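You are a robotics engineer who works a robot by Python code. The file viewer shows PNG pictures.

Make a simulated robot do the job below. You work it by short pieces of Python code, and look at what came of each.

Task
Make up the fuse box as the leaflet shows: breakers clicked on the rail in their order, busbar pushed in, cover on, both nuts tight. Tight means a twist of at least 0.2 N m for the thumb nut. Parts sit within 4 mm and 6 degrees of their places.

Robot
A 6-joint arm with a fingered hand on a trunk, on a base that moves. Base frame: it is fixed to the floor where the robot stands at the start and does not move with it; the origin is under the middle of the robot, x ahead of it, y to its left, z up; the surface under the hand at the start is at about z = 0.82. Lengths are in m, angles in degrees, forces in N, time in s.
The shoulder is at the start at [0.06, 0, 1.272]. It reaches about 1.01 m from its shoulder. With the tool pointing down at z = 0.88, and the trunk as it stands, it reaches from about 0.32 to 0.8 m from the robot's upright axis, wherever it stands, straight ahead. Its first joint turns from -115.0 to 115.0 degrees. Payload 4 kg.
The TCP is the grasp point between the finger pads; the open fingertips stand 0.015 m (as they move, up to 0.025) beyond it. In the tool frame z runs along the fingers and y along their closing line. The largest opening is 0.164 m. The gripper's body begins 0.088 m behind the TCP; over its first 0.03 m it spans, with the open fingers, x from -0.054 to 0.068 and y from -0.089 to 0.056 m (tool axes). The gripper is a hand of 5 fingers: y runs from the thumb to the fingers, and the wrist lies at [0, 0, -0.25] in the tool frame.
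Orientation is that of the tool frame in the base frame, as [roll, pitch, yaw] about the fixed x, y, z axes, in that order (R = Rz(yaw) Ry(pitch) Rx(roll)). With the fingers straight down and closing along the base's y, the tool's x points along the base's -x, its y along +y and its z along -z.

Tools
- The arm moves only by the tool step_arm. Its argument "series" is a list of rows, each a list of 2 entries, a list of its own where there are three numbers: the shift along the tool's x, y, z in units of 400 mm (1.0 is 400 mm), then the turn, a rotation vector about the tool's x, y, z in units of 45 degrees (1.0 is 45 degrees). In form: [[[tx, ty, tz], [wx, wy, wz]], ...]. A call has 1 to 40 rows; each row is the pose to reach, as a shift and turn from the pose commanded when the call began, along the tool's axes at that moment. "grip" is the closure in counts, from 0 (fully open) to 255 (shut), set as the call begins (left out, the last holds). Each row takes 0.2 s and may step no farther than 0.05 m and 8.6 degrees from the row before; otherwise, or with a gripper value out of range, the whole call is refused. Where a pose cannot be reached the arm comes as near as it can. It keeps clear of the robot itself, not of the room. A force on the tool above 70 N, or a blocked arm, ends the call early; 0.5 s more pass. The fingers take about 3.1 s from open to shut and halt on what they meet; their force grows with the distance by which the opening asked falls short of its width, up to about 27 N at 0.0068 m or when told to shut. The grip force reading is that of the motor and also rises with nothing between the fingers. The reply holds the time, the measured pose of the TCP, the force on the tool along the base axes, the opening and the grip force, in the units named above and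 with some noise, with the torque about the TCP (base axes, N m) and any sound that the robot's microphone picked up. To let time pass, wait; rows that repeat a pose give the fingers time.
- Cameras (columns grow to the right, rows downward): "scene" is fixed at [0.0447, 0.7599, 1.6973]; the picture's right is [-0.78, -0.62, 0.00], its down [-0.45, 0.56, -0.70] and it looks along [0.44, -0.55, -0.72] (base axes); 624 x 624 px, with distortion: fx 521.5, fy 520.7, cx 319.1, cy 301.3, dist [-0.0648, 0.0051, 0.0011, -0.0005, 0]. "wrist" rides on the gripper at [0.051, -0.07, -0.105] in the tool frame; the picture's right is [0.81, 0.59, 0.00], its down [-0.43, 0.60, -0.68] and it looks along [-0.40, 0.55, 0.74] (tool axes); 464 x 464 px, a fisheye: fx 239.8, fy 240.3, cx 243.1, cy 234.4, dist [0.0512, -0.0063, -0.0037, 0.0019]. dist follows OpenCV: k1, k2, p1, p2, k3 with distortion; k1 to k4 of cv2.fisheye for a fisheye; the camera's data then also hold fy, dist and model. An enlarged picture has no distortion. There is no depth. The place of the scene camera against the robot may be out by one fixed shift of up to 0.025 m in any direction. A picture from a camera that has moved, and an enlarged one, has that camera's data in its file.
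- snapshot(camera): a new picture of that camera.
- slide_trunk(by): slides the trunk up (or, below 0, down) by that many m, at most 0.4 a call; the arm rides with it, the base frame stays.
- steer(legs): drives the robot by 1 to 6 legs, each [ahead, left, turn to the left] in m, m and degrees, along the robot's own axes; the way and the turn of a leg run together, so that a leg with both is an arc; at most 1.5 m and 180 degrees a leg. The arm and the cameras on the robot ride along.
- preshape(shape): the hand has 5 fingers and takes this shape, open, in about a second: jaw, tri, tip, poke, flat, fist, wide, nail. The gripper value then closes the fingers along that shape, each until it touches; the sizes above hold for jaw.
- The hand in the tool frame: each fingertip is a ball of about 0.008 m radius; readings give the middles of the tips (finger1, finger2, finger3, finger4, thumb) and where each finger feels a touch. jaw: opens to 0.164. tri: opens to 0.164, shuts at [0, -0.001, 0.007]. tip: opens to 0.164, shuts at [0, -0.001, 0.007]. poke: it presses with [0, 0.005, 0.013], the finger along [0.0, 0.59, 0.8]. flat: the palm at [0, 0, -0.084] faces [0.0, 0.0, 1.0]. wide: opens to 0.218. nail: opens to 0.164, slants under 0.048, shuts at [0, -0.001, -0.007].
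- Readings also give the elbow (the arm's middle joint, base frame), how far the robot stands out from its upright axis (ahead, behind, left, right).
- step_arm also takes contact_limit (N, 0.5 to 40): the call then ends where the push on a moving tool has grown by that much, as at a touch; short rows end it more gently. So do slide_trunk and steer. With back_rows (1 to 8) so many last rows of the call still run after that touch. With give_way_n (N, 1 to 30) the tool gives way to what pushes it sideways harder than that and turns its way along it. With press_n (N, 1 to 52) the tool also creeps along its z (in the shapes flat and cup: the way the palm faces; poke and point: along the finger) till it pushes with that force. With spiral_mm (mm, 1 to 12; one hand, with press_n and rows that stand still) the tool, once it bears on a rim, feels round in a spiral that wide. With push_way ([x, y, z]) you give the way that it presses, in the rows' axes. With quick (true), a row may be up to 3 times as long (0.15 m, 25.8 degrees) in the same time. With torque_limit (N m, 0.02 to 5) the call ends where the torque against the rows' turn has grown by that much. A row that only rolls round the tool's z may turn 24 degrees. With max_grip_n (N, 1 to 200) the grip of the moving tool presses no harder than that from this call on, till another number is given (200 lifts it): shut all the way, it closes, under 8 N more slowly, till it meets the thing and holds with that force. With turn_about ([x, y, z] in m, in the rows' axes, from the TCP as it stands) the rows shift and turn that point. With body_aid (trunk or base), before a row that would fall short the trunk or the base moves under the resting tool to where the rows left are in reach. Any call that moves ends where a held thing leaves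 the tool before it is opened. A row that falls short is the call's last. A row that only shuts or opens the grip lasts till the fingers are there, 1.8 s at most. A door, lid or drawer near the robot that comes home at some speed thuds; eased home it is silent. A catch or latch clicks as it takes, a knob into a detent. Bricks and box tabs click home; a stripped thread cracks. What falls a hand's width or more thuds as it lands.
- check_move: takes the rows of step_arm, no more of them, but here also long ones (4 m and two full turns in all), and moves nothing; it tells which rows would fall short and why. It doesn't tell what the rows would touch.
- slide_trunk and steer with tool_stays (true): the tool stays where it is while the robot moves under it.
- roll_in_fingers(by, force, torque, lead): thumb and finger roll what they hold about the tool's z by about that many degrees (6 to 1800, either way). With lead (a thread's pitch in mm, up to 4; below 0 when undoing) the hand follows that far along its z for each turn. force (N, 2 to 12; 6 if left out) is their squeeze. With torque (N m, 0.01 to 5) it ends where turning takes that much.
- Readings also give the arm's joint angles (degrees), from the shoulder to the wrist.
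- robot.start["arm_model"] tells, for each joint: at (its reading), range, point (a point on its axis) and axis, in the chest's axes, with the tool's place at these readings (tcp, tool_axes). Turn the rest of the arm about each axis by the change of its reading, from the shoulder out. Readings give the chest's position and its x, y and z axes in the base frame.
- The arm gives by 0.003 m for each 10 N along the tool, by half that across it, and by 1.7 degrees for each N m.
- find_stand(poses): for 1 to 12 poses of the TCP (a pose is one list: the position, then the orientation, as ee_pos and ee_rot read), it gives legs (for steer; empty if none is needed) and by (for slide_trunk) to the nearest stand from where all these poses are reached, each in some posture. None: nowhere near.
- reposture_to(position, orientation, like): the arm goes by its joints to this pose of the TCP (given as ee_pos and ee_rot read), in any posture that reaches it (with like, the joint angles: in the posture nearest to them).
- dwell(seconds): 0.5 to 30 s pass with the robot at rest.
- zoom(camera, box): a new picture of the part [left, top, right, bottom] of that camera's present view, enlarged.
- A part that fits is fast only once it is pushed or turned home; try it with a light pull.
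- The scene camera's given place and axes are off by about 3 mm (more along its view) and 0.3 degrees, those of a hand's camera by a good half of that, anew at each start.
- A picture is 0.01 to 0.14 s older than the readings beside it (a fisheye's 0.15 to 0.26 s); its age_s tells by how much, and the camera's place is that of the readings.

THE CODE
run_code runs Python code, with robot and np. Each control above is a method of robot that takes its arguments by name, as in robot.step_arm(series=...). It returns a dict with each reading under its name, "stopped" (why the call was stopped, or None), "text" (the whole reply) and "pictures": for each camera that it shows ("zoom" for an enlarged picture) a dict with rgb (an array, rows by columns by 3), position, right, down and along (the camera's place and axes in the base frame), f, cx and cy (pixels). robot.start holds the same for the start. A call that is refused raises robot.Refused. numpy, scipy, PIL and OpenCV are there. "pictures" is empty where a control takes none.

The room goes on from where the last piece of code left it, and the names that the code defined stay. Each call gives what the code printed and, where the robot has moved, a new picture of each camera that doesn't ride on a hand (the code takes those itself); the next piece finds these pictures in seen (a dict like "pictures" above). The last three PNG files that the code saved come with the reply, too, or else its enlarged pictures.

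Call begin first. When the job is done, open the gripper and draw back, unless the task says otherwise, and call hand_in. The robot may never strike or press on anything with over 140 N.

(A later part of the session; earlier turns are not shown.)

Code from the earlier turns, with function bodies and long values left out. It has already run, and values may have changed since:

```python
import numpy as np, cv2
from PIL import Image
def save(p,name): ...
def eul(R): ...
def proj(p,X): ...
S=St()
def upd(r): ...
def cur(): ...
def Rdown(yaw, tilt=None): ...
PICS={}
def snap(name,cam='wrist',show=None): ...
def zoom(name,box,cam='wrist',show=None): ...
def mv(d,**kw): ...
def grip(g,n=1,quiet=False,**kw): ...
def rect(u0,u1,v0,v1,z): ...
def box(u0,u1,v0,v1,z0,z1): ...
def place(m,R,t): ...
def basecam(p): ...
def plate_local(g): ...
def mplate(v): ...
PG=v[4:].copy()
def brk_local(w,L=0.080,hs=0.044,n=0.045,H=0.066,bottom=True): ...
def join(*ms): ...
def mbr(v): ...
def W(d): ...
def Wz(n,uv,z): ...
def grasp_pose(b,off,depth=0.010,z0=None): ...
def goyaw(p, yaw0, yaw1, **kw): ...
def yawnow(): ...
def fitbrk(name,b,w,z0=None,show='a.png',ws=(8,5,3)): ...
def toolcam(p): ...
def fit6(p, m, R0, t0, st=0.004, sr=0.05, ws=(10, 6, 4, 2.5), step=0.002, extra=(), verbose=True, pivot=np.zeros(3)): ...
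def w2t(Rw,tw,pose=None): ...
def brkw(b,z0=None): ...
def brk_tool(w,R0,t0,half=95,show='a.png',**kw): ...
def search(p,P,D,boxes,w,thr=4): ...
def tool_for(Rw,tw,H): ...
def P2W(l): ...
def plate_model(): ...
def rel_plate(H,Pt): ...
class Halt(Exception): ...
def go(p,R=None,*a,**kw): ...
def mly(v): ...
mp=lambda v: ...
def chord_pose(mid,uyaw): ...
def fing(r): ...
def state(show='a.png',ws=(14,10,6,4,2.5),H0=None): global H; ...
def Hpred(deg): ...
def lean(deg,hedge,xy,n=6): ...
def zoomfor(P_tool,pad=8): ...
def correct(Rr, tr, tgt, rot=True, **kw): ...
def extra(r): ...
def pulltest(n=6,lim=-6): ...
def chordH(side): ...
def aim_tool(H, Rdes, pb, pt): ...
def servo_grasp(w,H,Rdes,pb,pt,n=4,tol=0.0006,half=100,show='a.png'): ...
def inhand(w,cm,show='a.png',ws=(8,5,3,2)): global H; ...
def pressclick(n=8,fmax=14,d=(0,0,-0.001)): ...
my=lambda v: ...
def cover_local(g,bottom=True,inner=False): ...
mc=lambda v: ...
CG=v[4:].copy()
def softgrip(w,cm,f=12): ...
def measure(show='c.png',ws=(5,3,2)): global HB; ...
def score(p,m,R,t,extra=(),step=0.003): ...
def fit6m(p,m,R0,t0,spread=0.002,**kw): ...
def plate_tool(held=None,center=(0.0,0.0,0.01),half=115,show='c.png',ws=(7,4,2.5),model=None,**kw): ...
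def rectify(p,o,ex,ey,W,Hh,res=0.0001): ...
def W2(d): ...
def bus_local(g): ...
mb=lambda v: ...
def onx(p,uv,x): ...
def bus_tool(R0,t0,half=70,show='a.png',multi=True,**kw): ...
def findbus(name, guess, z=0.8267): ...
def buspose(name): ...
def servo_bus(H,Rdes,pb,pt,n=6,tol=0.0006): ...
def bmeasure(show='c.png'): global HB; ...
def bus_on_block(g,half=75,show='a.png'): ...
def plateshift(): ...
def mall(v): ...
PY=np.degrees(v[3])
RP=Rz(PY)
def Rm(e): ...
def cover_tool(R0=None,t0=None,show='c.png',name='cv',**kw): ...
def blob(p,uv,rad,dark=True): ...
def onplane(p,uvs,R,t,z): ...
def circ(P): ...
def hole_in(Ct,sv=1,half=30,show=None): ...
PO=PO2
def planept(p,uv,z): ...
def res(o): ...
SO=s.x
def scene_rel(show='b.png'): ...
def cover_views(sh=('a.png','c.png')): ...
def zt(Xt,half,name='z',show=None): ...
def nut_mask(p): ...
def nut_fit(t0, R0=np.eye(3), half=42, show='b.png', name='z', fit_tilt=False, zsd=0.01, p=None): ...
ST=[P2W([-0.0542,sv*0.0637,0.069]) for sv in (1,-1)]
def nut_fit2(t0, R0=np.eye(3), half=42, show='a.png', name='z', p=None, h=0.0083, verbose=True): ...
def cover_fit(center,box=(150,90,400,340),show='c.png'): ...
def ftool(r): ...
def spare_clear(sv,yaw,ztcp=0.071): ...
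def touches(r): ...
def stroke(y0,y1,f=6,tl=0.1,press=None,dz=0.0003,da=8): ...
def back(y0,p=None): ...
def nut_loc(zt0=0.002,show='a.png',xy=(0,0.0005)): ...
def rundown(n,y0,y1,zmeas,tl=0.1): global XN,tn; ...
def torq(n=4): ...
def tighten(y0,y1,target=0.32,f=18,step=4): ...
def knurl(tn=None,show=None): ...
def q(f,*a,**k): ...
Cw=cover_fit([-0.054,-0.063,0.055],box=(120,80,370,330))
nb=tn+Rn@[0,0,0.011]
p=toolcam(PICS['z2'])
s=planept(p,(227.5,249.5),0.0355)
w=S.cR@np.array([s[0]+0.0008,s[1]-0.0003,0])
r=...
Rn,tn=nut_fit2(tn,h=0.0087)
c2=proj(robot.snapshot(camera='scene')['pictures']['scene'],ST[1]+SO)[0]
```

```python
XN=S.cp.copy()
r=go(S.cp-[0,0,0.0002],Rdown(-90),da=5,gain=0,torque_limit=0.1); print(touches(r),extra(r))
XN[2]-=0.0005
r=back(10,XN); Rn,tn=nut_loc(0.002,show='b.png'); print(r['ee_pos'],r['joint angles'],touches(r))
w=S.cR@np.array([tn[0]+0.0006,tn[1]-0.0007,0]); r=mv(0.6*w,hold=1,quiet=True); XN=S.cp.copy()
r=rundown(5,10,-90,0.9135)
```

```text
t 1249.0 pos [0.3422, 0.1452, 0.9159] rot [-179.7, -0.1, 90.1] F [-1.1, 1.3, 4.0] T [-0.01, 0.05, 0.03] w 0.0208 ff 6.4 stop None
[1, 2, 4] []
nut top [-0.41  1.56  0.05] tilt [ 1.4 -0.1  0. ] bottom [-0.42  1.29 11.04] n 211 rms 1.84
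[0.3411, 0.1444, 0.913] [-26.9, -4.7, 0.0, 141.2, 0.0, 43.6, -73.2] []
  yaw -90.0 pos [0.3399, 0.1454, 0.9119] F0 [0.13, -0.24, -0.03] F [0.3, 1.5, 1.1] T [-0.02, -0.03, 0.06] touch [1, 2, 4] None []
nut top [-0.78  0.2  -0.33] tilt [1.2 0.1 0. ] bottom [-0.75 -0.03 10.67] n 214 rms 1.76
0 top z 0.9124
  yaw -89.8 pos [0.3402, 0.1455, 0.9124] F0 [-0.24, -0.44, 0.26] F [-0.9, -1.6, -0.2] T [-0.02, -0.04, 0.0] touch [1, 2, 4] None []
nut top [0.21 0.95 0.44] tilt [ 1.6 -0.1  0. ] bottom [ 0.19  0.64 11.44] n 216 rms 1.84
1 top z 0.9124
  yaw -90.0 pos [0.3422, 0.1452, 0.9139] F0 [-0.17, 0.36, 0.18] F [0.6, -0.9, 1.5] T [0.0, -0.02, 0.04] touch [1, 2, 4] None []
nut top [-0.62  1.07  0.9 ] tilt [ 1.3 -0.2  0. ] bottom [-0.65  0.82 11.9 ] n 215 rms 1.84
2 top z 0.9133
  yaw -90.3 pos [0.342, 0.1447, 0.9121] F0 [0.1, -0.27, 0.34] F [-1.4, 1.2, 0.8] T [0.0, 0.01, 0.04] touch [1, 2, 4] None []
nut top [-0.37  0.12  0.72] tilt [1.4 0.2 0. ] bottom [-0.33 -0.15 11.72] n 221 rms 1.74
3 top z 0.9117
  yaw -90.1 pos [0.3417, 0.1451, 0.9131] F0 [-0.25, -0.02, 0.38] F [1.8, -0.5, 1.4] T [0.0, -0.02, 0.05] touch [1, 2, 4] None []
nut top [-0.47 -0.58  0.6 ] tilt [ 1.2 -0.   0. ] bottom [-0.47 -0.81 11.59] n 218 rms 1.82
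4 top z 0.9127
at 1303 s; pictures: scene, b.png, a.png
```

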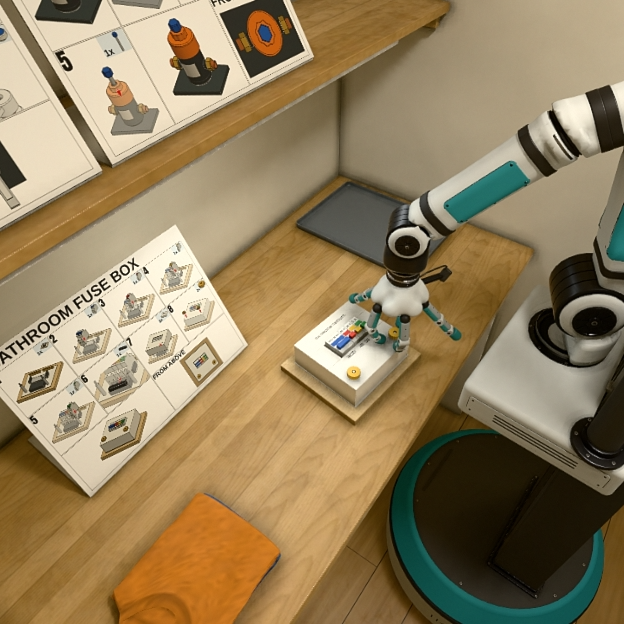

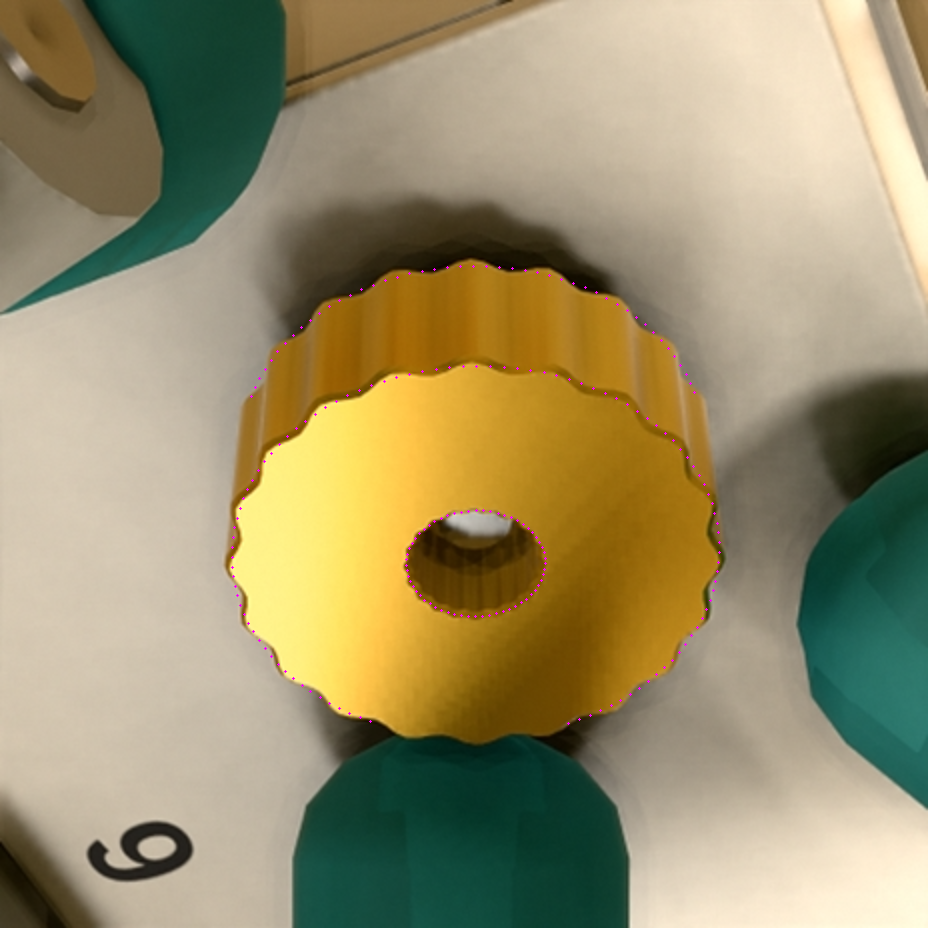

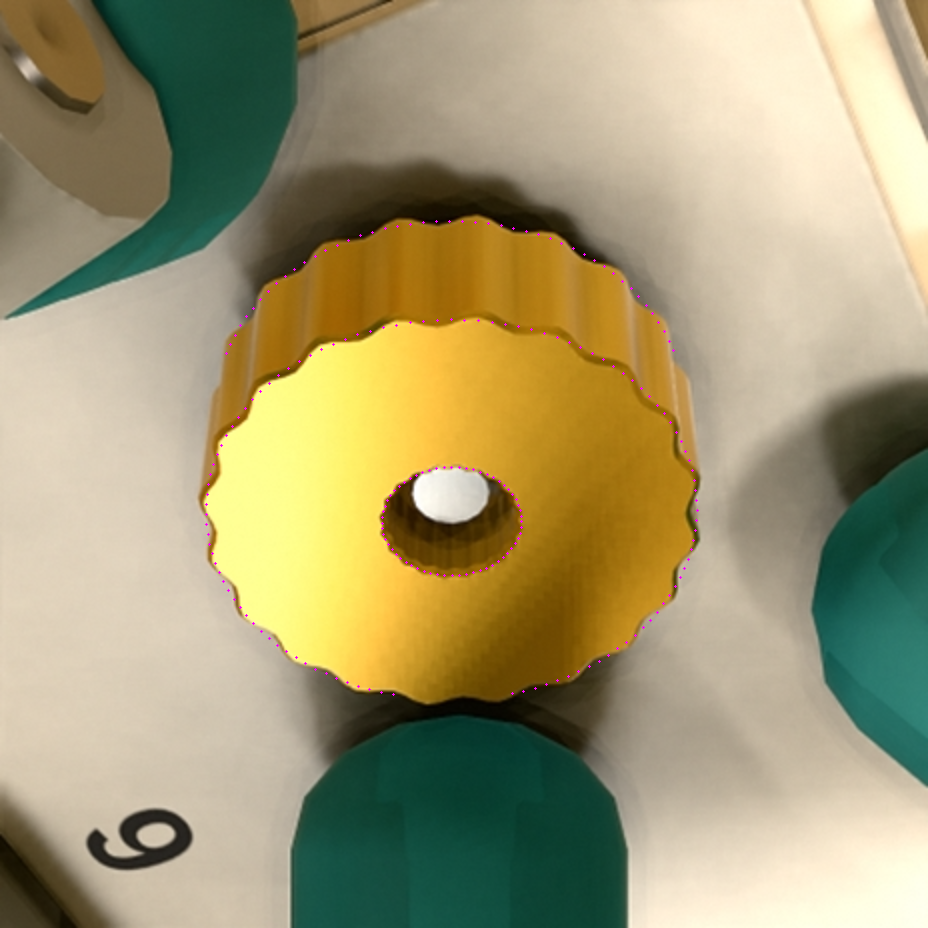

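```python
r=rundown(13,10,-90,0.9130)
zoom('sc',[c2[0]-25,c2[1]-25,c2[0]+25,c2[1]+25],'scene','c.png');
```

```text
yaw -90.2 pos [0.3414, 0.1449, 0.9121] F0 [-0.11, -0.09, 0.23] F [0.7, -1.8, -0.6] T [-0.02, -0.05, 0.02] touch [1, 2, 4] None []
nut top [-2.01  0.97  2.15] tilt [1.2 0.2 0. ] bottom [-1.98  0.73 13.14] n 217 rms 1.86
0 top z 0.9112
  yaw -90.2 pos [0.3411, 0.1452, 0.9151] F0 [0.15, -0.74, 0.43] F [-1.5, 0.7, -0.6] T [0.04, -0.03, 0.01] touch [1, 2, 4] None []
nut top [0.06 0.67 2.04] tilt [1.6 0.4 0. ] bottom [ 0.14  0.37 13.04] n 222 rms 1.84
1 top z 0.911
  yaw -90.1 pos [0.3405, 0.1447, 0.9125] F0 [0.54, -0.77, 0.38] F [-2.7, -2.3, 1.2] T [0.04, 0.04, 0.05] touch [1, 2, 4] None []
nut top [0.3  0.97 2.62] tilt [1.4 0.2 0. ] bottom [ 0.34  0.7  13.61] n 227 rms 1.9
2 top z 0.9115
  yaw -90.1 pos [0.3407, 0.1456, 0.9141] F0 [0.02, -0.85, 0.13] F [-1.8, -1.5, 0.4] T [-0.01, -0.01, 0.04] touch [1, 2, 4] None []
nut top [-1.29  0.34  1.56] tilt [1.4 0.3 0. ] bottom [-1.23  0.07 12.56] n 217 rms 2.08
3 top z 0.9122
  yaw -90.3 pos [0.3398, 0.1462, 0.9129] F0 [-0.07, -0.38, 0.44] F [-0.2, 1.1, 0.4] T [0.01, -0.02, 0.01] touch [1, 2, 4] None []
nut top [-0.04  0.31  2.36] tilt [1.5 0.5 0. ] bottom [ 0.06  0.01 13.36] n 227 rms 2.02
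4 top z 0.9108
  yaw -90.1 pos [0.3416, 0.1444, 0.9129] F0 [-0.29, 0.25, 0.29] F [0.2, 0.5, -0.1] T [-0.02, 0.01, 0.05] touch [1, 2, 4] None []
nut top [-0.47  1.28  3.06] tilt [ 1.8 -0.3  0. ] bottom [-0.52  0.94 14.05] n 227 rms 1.96
5 top z 0.9109
  yaw -90.1 pos [0.342, 0.1449, 0.9144] F0 [0.27, -0.56, 0.12] F [-0.8, 1.5, 1.3] T [0.0, 0.01, -0.01] touch [1, 2, 4] None []
nut top [-0.96 -0.02  2.1 ] tilt [ 1.7 -0.1  0. ] bottom [-0.99 -0.35 13.1 ] n 227 rms 1.8
6 top z 0.9104
  yaw -90.1 pos [0.3419, 0.1446, 0.912] F0 [-0.02, -0.1, 0.35] F [0.4, -1.4, 2.1] T [0.01, -0.03, -0.01] touch [1, 2, 4] None []
nut top [-0.86  1.67  2.92] tilt [1.4 0.1 0. ] bottom [-0.84  1.4  13.92] n 218 rms 1.8
7 top z 0.9103
  yaw -90.3 pos [0.3412, 0.1449, 0.912] F0 [0.39, 0.44, 0.3] F [-2.1, 1.1, -0.2] T [0.04, 0.01, 0.07] touch [1, 2, 4] None []
nut top [-0.43  1.07  1.85] tilt [1.5 0.3 0. ] bottom [-0.36  0.78 12.84] n 217 rms 1.72
8 top z 0.9092
  yaw -89.9 pos [0.3425, 0.1464, 0.9114] F0 [0.51, 0.46, 0.46] F [-0.5, -1.0, -0.1] T [0.05, 0.02, 0.07] touch [1, 2, 4] None []
nut top [-0.67 -0.09  3.07] tilt [1.7 0.2 0. ] bottom [-0.63 -0.42 14.07] n 227 rms 1.76
9 top z 0.9098
  yaw -54.3 pos [0.3405, 0.1459, 0.9134] F0 [0.12, -0.16, 0.07] F [1.6, -0.6, 0.1] T [0.0, -0.03, 0.08] touch [1, 2, 4] stopped in row 9: the torque grew by the amount asked; the commanded pose is now the measured one []
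at 1405 s; pictures: scene, a.png, c.png
```

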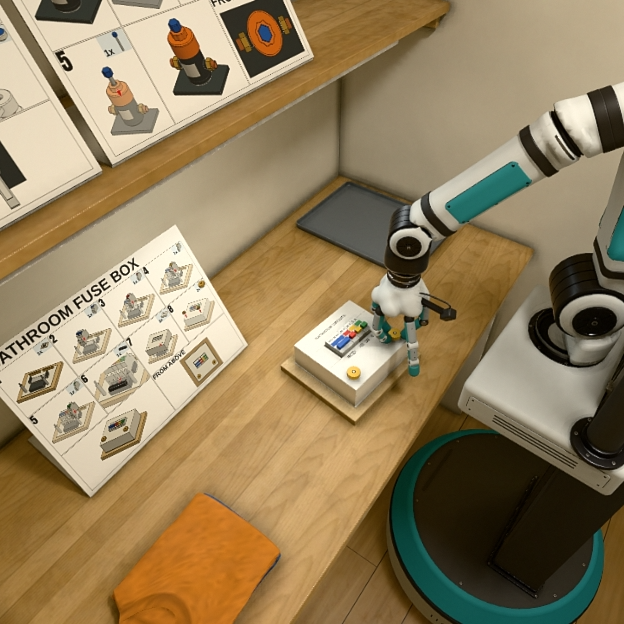

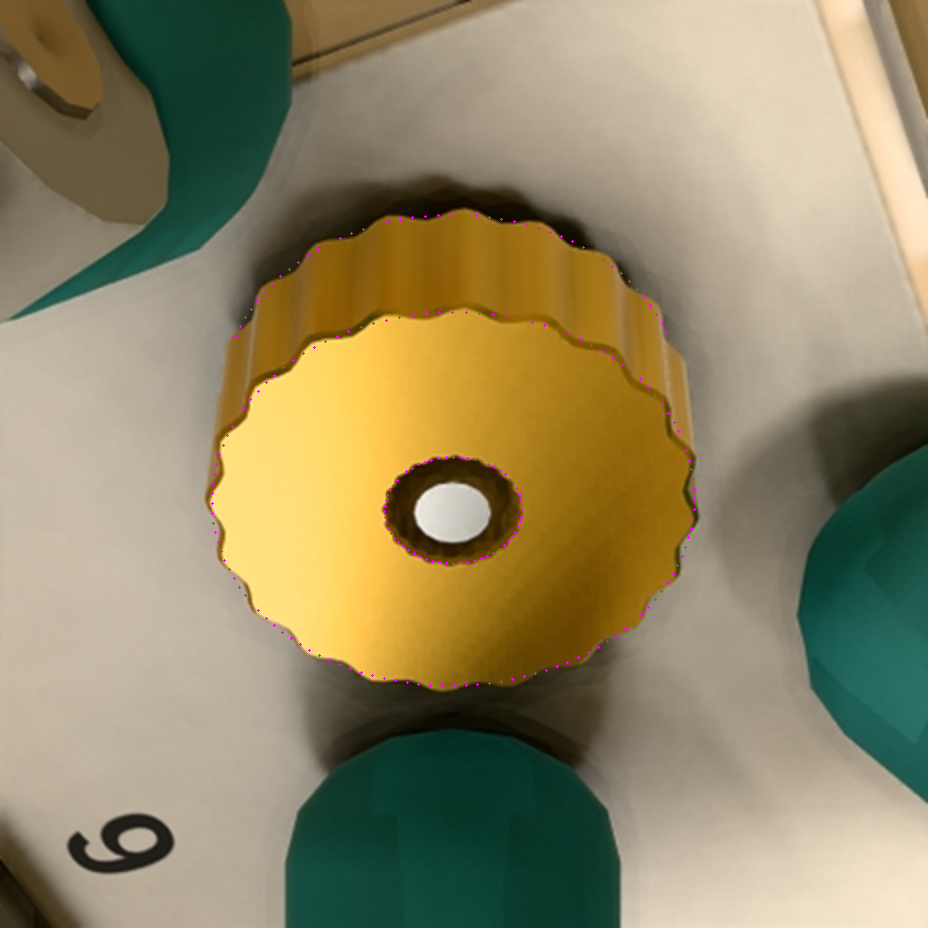

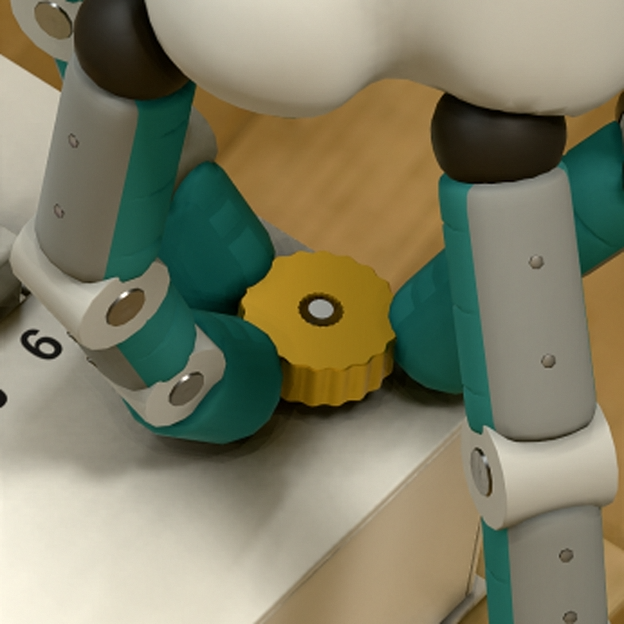

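```python
r=back(10,XN); Rn,tn=nut_loc(0.003,show=None)
w=S.cR@np.array([tn[0]+0.0006,tn[1]-0.0007,0]); w[2]=0; r=mv(0.6*w,hold=1); fing(r)
T0,F0,r=torq(6); print('free',T0.round(3))
r=grip(255,n=3,quiet=True,max_grip_n=6); r=grip(255,n=3,quiet=True,max_grip_n=18); fing(r)
y=10; hist=[]
while y>-88:
    y-=5; r=go(S.cp,Rdown(y),da=1.25,gain=0,quiet=True); ex=extra(r); T,F,r=torq(3); hist.append(T[2]-T0[2])
    print(y,round(r['ee_rot'][2]%360-180,1),'Tz',round(hist[-1],3),'F',F.round(1),'knurl',np.round(q(knurl),2),ex+extra(r),touches(r))
    if ex or extra(r) or hist[-1]>0.34 or (len(hist)>3 and np.mean(hist[-3:])>0.29): break
fing(r); save(PICS['z'],'a.png')
```

```text
nut top [0.9  0.44 2.96] tilt [ 1.6 -0.2  0. ] bottom [ 0.86  0.14 13.95] n 227 rms 1.78
t 1410.6 pos [0.3425, 0.1452, 0.9111] rot [179.9, -0.2, -170.0] F [0.6, 0.7, 0.8] T [-0.03, -0.02, 0.0] w 0.0408 ff 0.1 stop None
  w 0.0408 ff 0.1 tips [[109, -37, -8], [17, 23, 7], [-17, 22, 7], [-112, -36, -11], [0, -28, 6]] touch [] F [0.6, 0.7, 0.8]
free [ 0.015 -0.008  0.012]
  w 0.0207 ff 18.4 tips [[98, -32, 1], [11, 15, 7], [-10, 14, 6], [-90, -29, 5], [0, -18, 6]] touch [None, [8, 10, 6], [-7, 10, 6], None, [1, -13, 6]] F [0.2, 0.38, 0.2]
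5 5.2 Tz 0.092 F [ 1.3  2.7 -0.1] knurl [12.59  0.27] [] [1, 2, 4]
0 0.4 Tz 0.115 F [3.3 1.2 0. ] knurl [7.19 0.26] [] [1, 2, 4]
-5 -4.6 Tz 0.138 F [ 3.5  2.9 -0.2] knurl [6.32 0.26] [] [1, 2, 4]
-10 -9.9 Tz 0.115 F [1.4 1.6 0.5] knurl [1.62 0.26] [] [1, 2, 4]
-15 -15.0 Tz 0.138 F [-0.3  2.9  0.2] knurl [15.12  0.27] [] [1, 2, 4]
-20 -19.6 Tz 0.135 F [-1.2  2.5 -0.3] knurl [11.06  0.2 ] [] [1, 2, 4]
-25 -24.7 Tz 0.168 F [-2.5  1.   0.4] knurl [9.81 0.25] [] [1, 2, 4]
-30 -29.7 Tz 0.178 F [0.  2.4 0.2] knurl [8.98 0.22] [] [1, 2, 4]
-35 -34.6 Tz 0.175 F [-0.6  2.2 -0.3] knurl [7.04 0.29] [] [1, 2, 4]
-40 -39.5 Tz 0.198 F [-3.   0.6 -0.3] knurl [6.46 0.28] [] [1, 2, 4]
-45 -44.6 Tz 0.192 F [-0.3  1.9  0.1] knurl [4.29 0.29] [] [1, 2, 4]
-50 -49.6 Tz 0.205 F [-0.6  1.9  0.2] knurl [3.31 0.28] [] [1, 2, 4]
-55 -54.7 Tz 0.228 F [-2.4  0.3  0.1] knurl [1.61 0.28] [] [1, 2, 4]
-60 -59.4 Tz 0.282 F [-2.6 -0.5  0.2] knurl [0.21 0.29] [] [1, 2, 4]
-65 -64.5 Tz 0.268 F [-1.2  2.  -2. ] knurl [0.2  0.28] [] [1, 2, 4]
-70 -69.7 Tz 0.265 F [-2.3  3.6  0.3] knurl [17.21  0.29] [] [1, 2, 4]
-75 -74.4 Tz 0.322 F [-0.2  1.4 -0.1] knurl [16.7   0.29] [] [1, 2, 4]
-80 -79.6 Tz 0.302 F [-1.7  2.4 -0.1] knurl [15.95  0.29] [] [1, 2, 4]
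  w 0.0209 ff 18.5 tips [[89, -29, 4], [11, 16, 6], [-10, 14, 6], [-90, -29, 5], [0, -17, 6]] touch [None, [6, 12, 6], [-8, 9, 5], None, [1, -13, 6]] F [-1.87, 3.52, -0.48]
at 1472 s; pictures: scene, a.png
```

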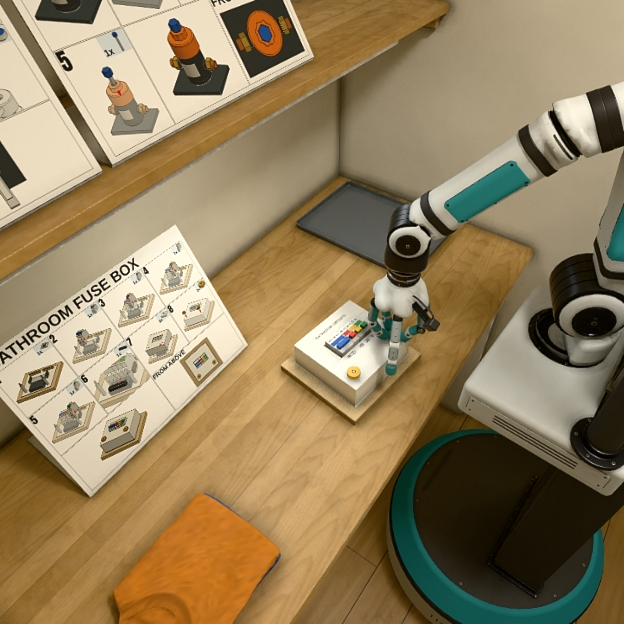

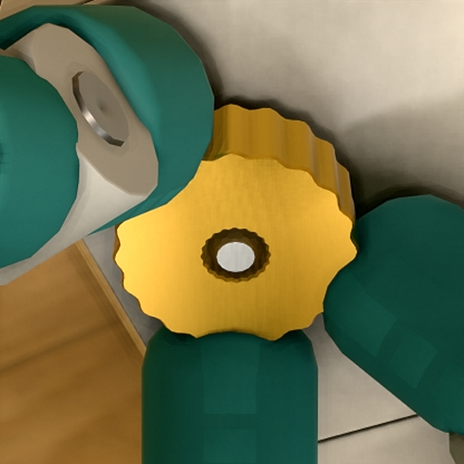

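```python
r=grip(185,n=3,max_grip_n=200); fing(r); print(extra(r))
r=mv([0,0,0.04],ds=0.01,hold=1,contact_limit=5)
r=go([0.3490,0.2728,0.952],Rdown(-100),ds=0.02,grip=188)
r=go([0.3490,0.2728,0.925],Rdown(-100),ds=0.008,hold=1,contact_limit=4)
Rn,tn=nut_loc(0.015,show=None)
w=S.cR@np.array([tn[0]+0.0006,tn[1]-0.0007,0]); w[2]=0; r=mv(0.7*w+[0,0,-(tn[2]-0.0032)],ds=0.003,hold=1,contact_limit=3); fing(r)
Rn,tn=nut_loc(0.003,show='b.png')
T0,F0,r=torq(6); print('free',T0.round(3),touches(r))
r=grip(255,n=3,quiet=True,max_grip_n=6); r=grip(255,n=3,quiet=True,max_grip_n=20); fing(r); print(np.round(q(knurl),2))
y=-100; hist=[]
while y>-150:
    y-=3; r=go(S.cp,Rdown(y),da=1.0,gain=0,quiet=True); ex=extra(r); T,F,r=torq(3); hist.append(T[2]-T0[2])
    print(y,round(r['ee_rot'][2]%360-180,1),'Tz',round(hist[-1],3),'F',F.round(1),'knurl',np.round(q(knurl),2),ex+extra(r),touches(r))
    if ex or extra(r) or hist[-1]>0.33 or (len(hist)>2 and np.mean(hist[-2:])>0.28): break
fing(r)
```

```text
t 1474.3 pos [0.3416, 0.1446, 0.9123] rot [-179.8, 0.0, 100.4] F [-0.9, 0.2, 0.1] T [0.0, 0.04, 0.01] w 0.0439 ff 0.1 stop None
  w 0.0439 ff 0.1 tips [[112, -38, -11], [18, 24, 7], [-18, 24, 7], [-113, -37, -11], [0, -30, 8]] touch [] F [-0.46, 0.7, -0.18]
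[]
t 1476.4 pos [0.3422, 0.1453, 0.9525] rot [-179.9, 0.2, 99.9] F [0.3, 0.2, -0.4] T [0.01, 0.03, 0.0] w 0.0439 ff 0.1 stop None
t 1478.2 pos [0.3498, 0.2712, 0.9533] rot [179.8, -0.1, 79.8] F [0.3, -0.1, 0.2] T [-0.01, 0.02, 0.0] w 0.043 ff 0.0 stop None
t 1479.7 pos [0.3493, 0.2722, 0.9254] rot [179.7, -0.3, 79.9] F [-0.7, -0.3, -0.2] T [-0.03, 0.01, -0.02] w 0.043 ff 0.1 stop None
nut top [-1.24  0.75 17.28] tilt [1.2 0.9 0. ] bottom [-1.06  0.52 28.28] n 227 rms 1.72
t 1481.2 pos [0.3501, 0.2715, 0.9116] rot [179.7, -0.3, 79.9] F [-0.1, 0.2, 1.3] T [0.01, -0.01, 0.04] w 0.043 ff 0.1 stop None
  w 0.043 ff 0.1 tips [[113, -35, -10], [18, 24, 7], [-18, 24, 7], [-113, -37, -11], [0, -30, 8]] touch [None, [16, 24, 15], None, None, None] F [-0.1, 0.2, 1.3]
nut top [0.05 0.38 2.38] tilt [1.4 0.6 0. ] bottom [ 0.16  0.11 13.38] n 227 rms 1.92
free [ 0.018  0.    -0.005] []
  w 0.0238 ff 20.6 tips [[90, -30, 4], [10, 13, 6], [-9, 13, 6], [-97, -31, 2], [0, -20, 5]] touch [None, [7, 11, 8], [-7, 9, 6], None, [-1, -15, 5]] F [2.76, 0.11, 0.29]
[4.75 0.3 ]
-103 -102.7 Tz 0.085 F [ 1.6 -1.4 -0.1] knurl [2.29 0.3 ] [] [1, 2, 4]
-106 -105.4 Tz 0.162 F [ 2.8 -0.4  2.2] knurl [17.61  0.29] [] [1, 2, 4]
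-109 -108.2 Tz 0.268 F [ 1.4 -0.6  2.4] knurl [15.48  0.3 ] [] [1, 2, 4]
-112 -111.8 Tz 0.185 F [ 2.5 -3.3  0. ] knurl [12.93  0.3 ] [] [1, 2, 4]
-115 -114.9 Tz 0.015 F [ 1.8 -9.   1.9] knurl [9.24 0.3 ] [] [1, 2, 4]
-118 -117.8 Tz -0.035 F [-2.5 -9.8  3. ] knurl [6.29 0.3 ] [] [1, 2, 4]
-121 -120.8 Tz -0.012 F [ -1.9 -10.2   1.1] knurl [3.2  0.29] [] [1, 2, 4]
-124 -124.1 Tz 0.082 F [-3.2 -8.4  1.4] knurl [0.32 0.3 ] [] [1, 2, 4]
-127 -127.1 Tz -0.002 F [ 1.5 -4.1  0.3] knurl [15.22  0.29] [] [1, 2, 4]
-130 -130.2 Tz 0.018 F [-0.  -3.5  0.7] knurl [12.33  0.3 ] [] [1, 2, 4]
-133 -132.9 Tz 0.072 F [ 0.7 -2.  -0.3] knurl [9.15 0.29] [] [1, 2, 4]
-136 -135.6 Tz 0.128 F [ 1.1 -2.1 -0.3] knurl [6.51 0.27] [] [1, 2, 4]
-139 -138.3 Tz 0.185 F [ 3.1 -0.5  1.1] knurl [4.23 0.3 ] [] [1, 2, 4]
-142 -141.4 Tz 0.242 F [ 2.9  0.7 -0.1] knurl [1.63 0.31] [] [1, 2, 4]
-145 -144.2 Tz 0.292 F [ 3.2 -0.   1.5] knurl [1.12 0.29] [] [1, 2, 4]
-148 -147.2 Tz 0.318 F [ 4.5 -2.3 -0.7] knurl [1.01 0.27] [] [1, 2, 4]
  w 0.0246 ff 19.8 tips [[89, -30, 5], [9, 13, 6], [-10, 15, 6], [-89, -29, 5], [0, -19, 6]] touch [None, [6, 10, 6], [-8, 9, 5], None, [1, -13, 4]] F [4.64, -1.76, -0.17]
at 1525 s; pictures: scene, b.png
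```

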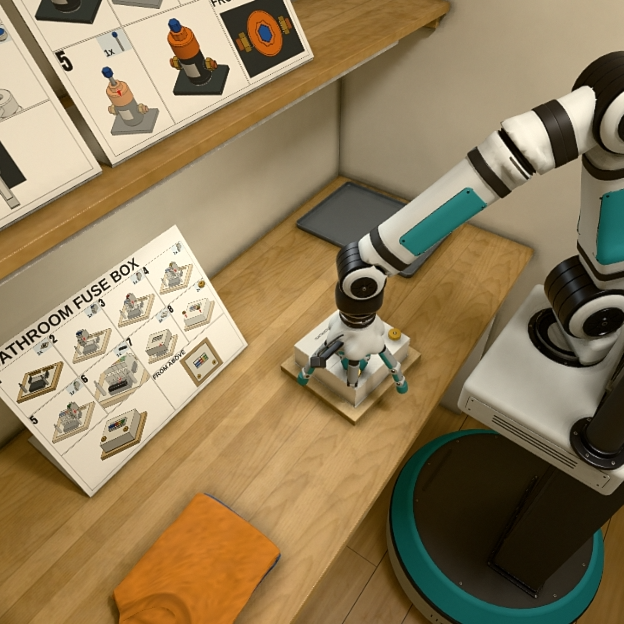

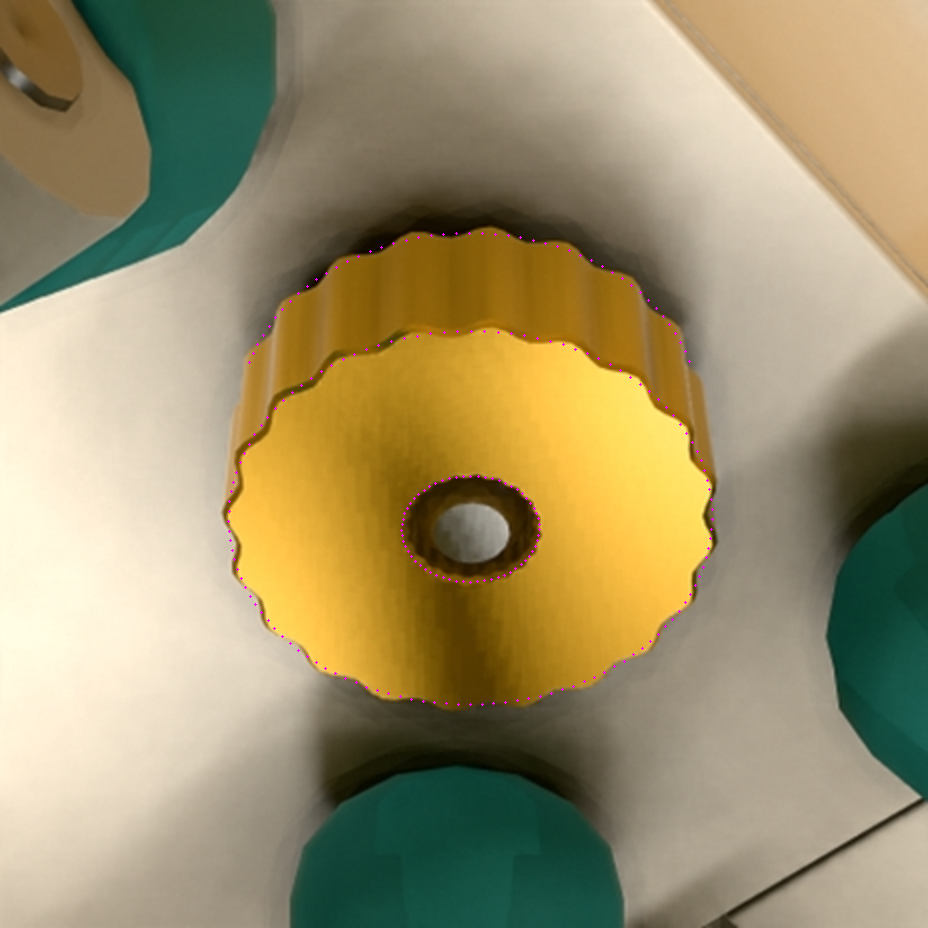

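```python
r=grip(180,n=3,max_grip_n=200); fing(r); print(extra(r))
r=mv([0,0,0.045],ds=0.01,hold=1,contact_limit=5); print(extra(r))
r=go(P2W([0.0,0.0,0.135]),Rdown(PY-90),ds=0.02,hold=1,grip=0)
r=grip(0,n=3); fing(r)
Cw=cover_fit([0,0,0.055],box=(90,10,390,310),show=None); pm,Rq=cur(); print('cover',RP.T@((pm+S.cp)/2+S.cR@Cw[1]-PO)*1000,eul(S.cR@Cw[0]))
save(PICS['cv'],'a.png')
r=go([0.42,-0.03,1.02],Rdown(-45),ds=0.025,hold=1); print(extra(r))
p=dict(zoom('sc',[278,285,428,435],'scene','b.png')); p['position']=np.array(p['position'])-SO
mc=cover_local(CG); mp=(rect(-PG[0],PG[0],-PG[1],PG[1],0),[])
C=fit6(p,mc,RP,PO+RP@[0.001,0,0],st=0.002,sr=0.01,ws=(7,4,2.5)); Pp=fit6(p,mp,RP,PO,st=0.002,sr=0.01,ws=(5,3,2.5),extra=place(mc,*C)[1]); rel_plate(C,Pp); print(Pp[1]-PO,eul(Pp[0]))
zoom('lf',[85,330,245,490],'scene','c.png');
```

```text
t 1528.2 pos [0.3505, 0.2723, 0.9104] rot [179.9, -0.1, 33.2] F [0.0, 0.3, 0.6] T [-0.01, 0.0, 0.04] w 0.0492 ff 0.1 stop None
  w 0.0492 ff 0.1 tips [[109, -35, -6], [18, 26, 6], [-20, 26, 7], [-109, -35, -6], [0, -32, 6]] touch [] F [0.52, -0.5, 0.2]
[]
t 1530.6 pos [0.3515, 0.2729, 0.9579] rot [-179.9, 0.1, 32.0] F [0.7, 0.0, -0.7] T [0.0, 0.0, 0.0] w 0.0493 ff 0.0 stop None
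[]
t 1532.8 pos [0.4016, 0.205, 0.9758] rot [-179.6, -0.1, 86.5] F [0.2, -0.3, -0.1] T [-0.03, -0.01, 0.02] w 0.164 ff 0.1 stop None
t 1533.5 pos [0.4015, 0.205, 0.9758] rot [-179.6, -0.1, 86.4] F [-0.3, -0.3, 0.1] T [-0.03, 0.01, -0.02] w 0.164 ff 0.0 stop None
  w 0.164 ff 0.0 tips [[109, -35, -6], [52, 73, 7], [-53, 73, 7], [-110, -37, -8], [-1, -91, 7]] touch [] F [0.04, 0.39, 0.2]
inliers 233
cover [-0.681   0.2629  0.8946] [-0.0907 -0.0231 -4.061 ]
t 1536.1 pos [0.4216, -0.0308, 1.02] rot [179.8, -0.2, 135.1] F [0.1, 0.6, 0.8] T [-0.03, 0.01, 0.04] w 0.164 ff 0.0 stop None
[]
fit pts 568 rms 0.32 sd mm [0.15 0.23 0.31] deg [0.05 0.06 0.03]
fit pts 156 rms 0.16 sd mm [0.61 0.98 1.68] deg [0.44 0.37 0.18]
in plate frame: pos mm [-1.0437  2.0186  3.3697] rotvec [-0.2267  0.3639 -0.4278]
[ 0.0002  0.0004 -0.0001] [ 0.0868  0.1479 -3.6786]
at 1536 s; pictures: scene, a.png, b.png, c.png
```

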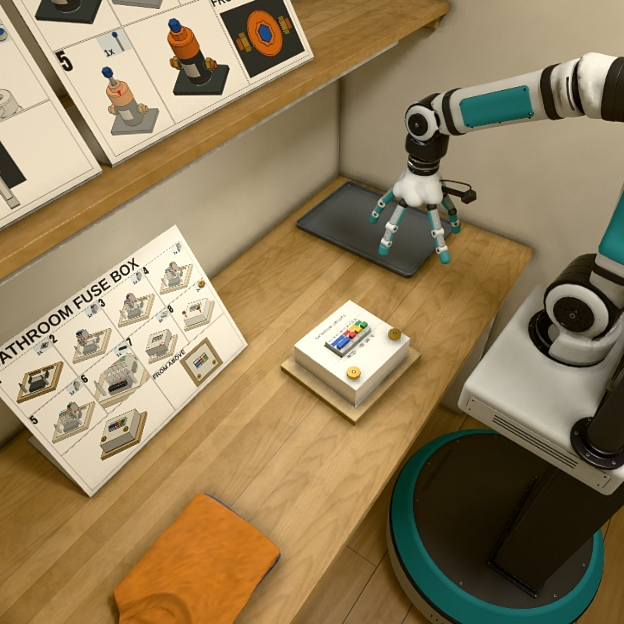

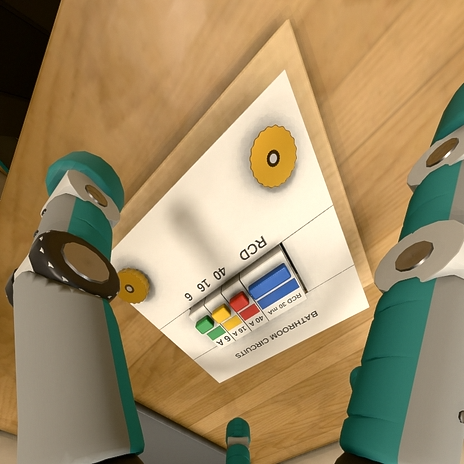

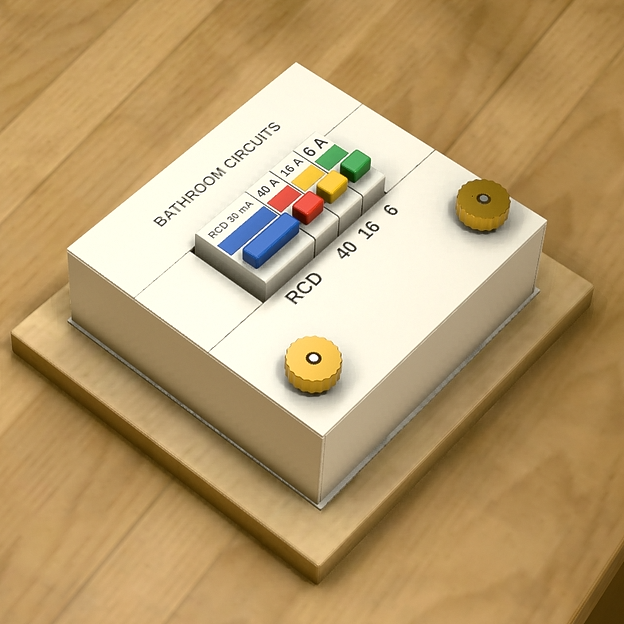

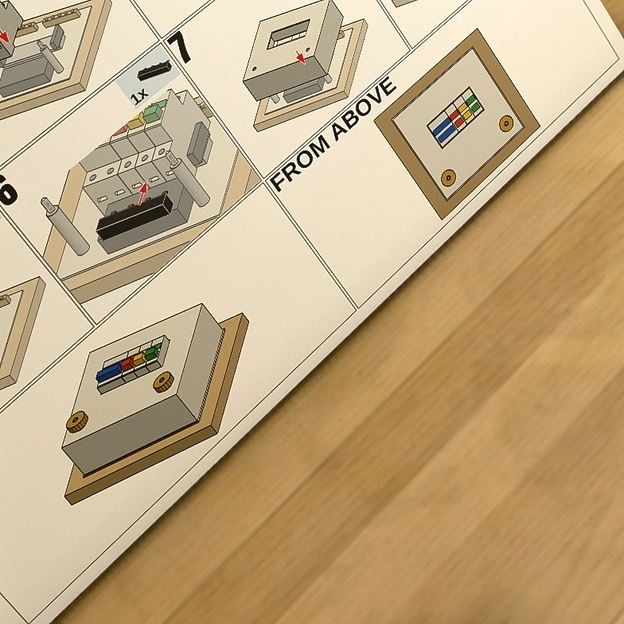

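```python
zoom('sc2',[330,362,382,414],'scene','a.png')
p=snap('fin','scene'); a=np.asarray(robot.start['pictures']['scene']['rgb']).astype(np.uint8); b=np.asarray(p['rgb']).astype(np.uint8)
Image.fromarray(np.hstack([a,b])).save('b.png')
r=upd(robot.dwell(seconds=1)); fing(r); print(extra(r))
```

```text
w 0.164 ff 0.0 tips [[109, -35, -6], [52, 73, 7], [-53, 73, 7], [-110, -37, -8], [-1, -91, 7]] touch [] F [0.32, 0.05, 0.29]
[]
at 1537 s; pictures: scene, a.png, b.png
```

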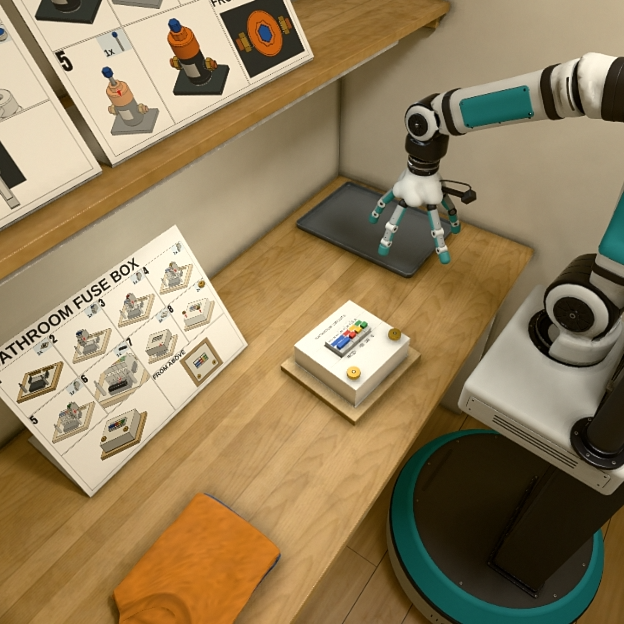

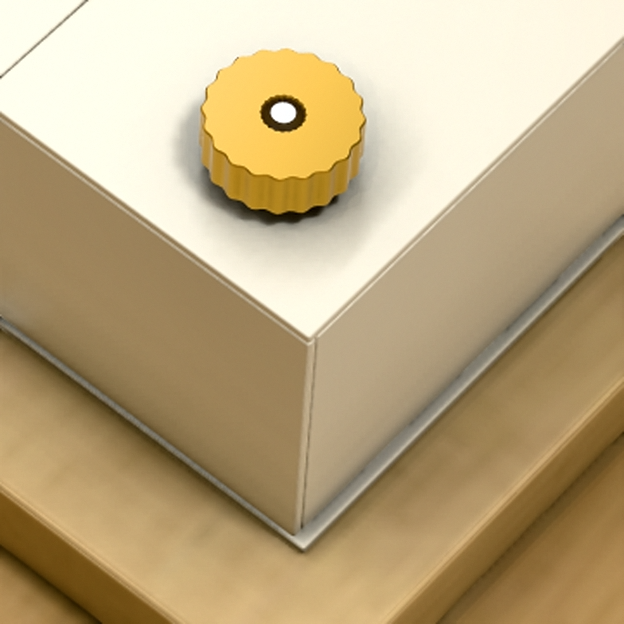

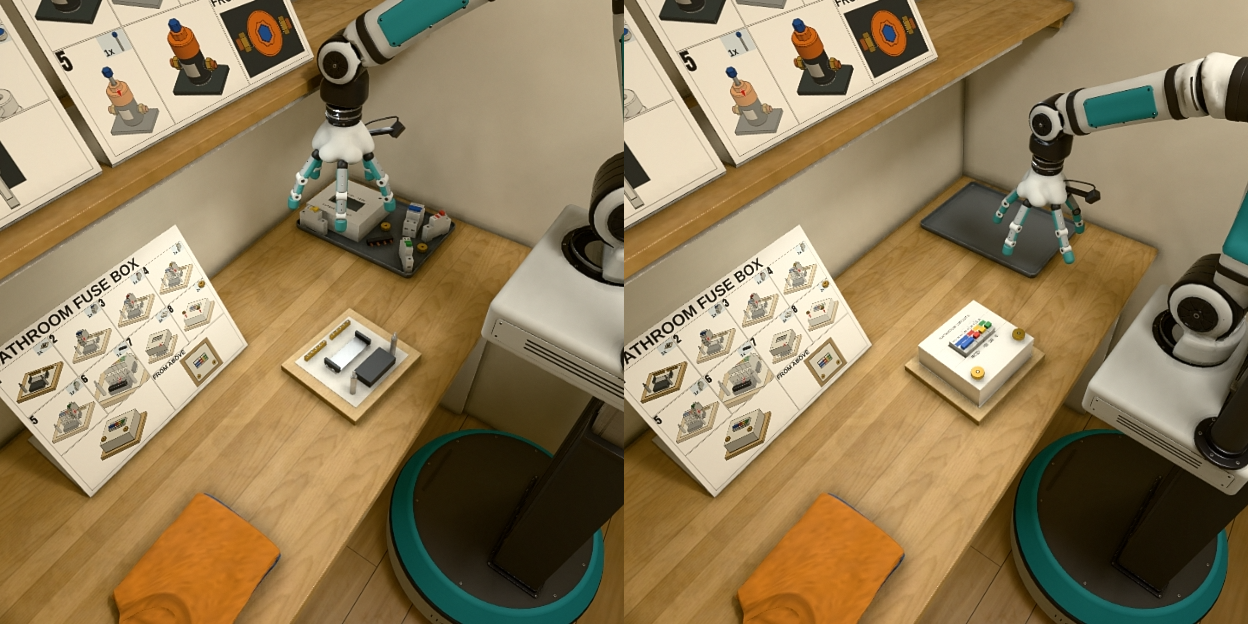

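Request:
hand_in()

```text
Handed in.
```

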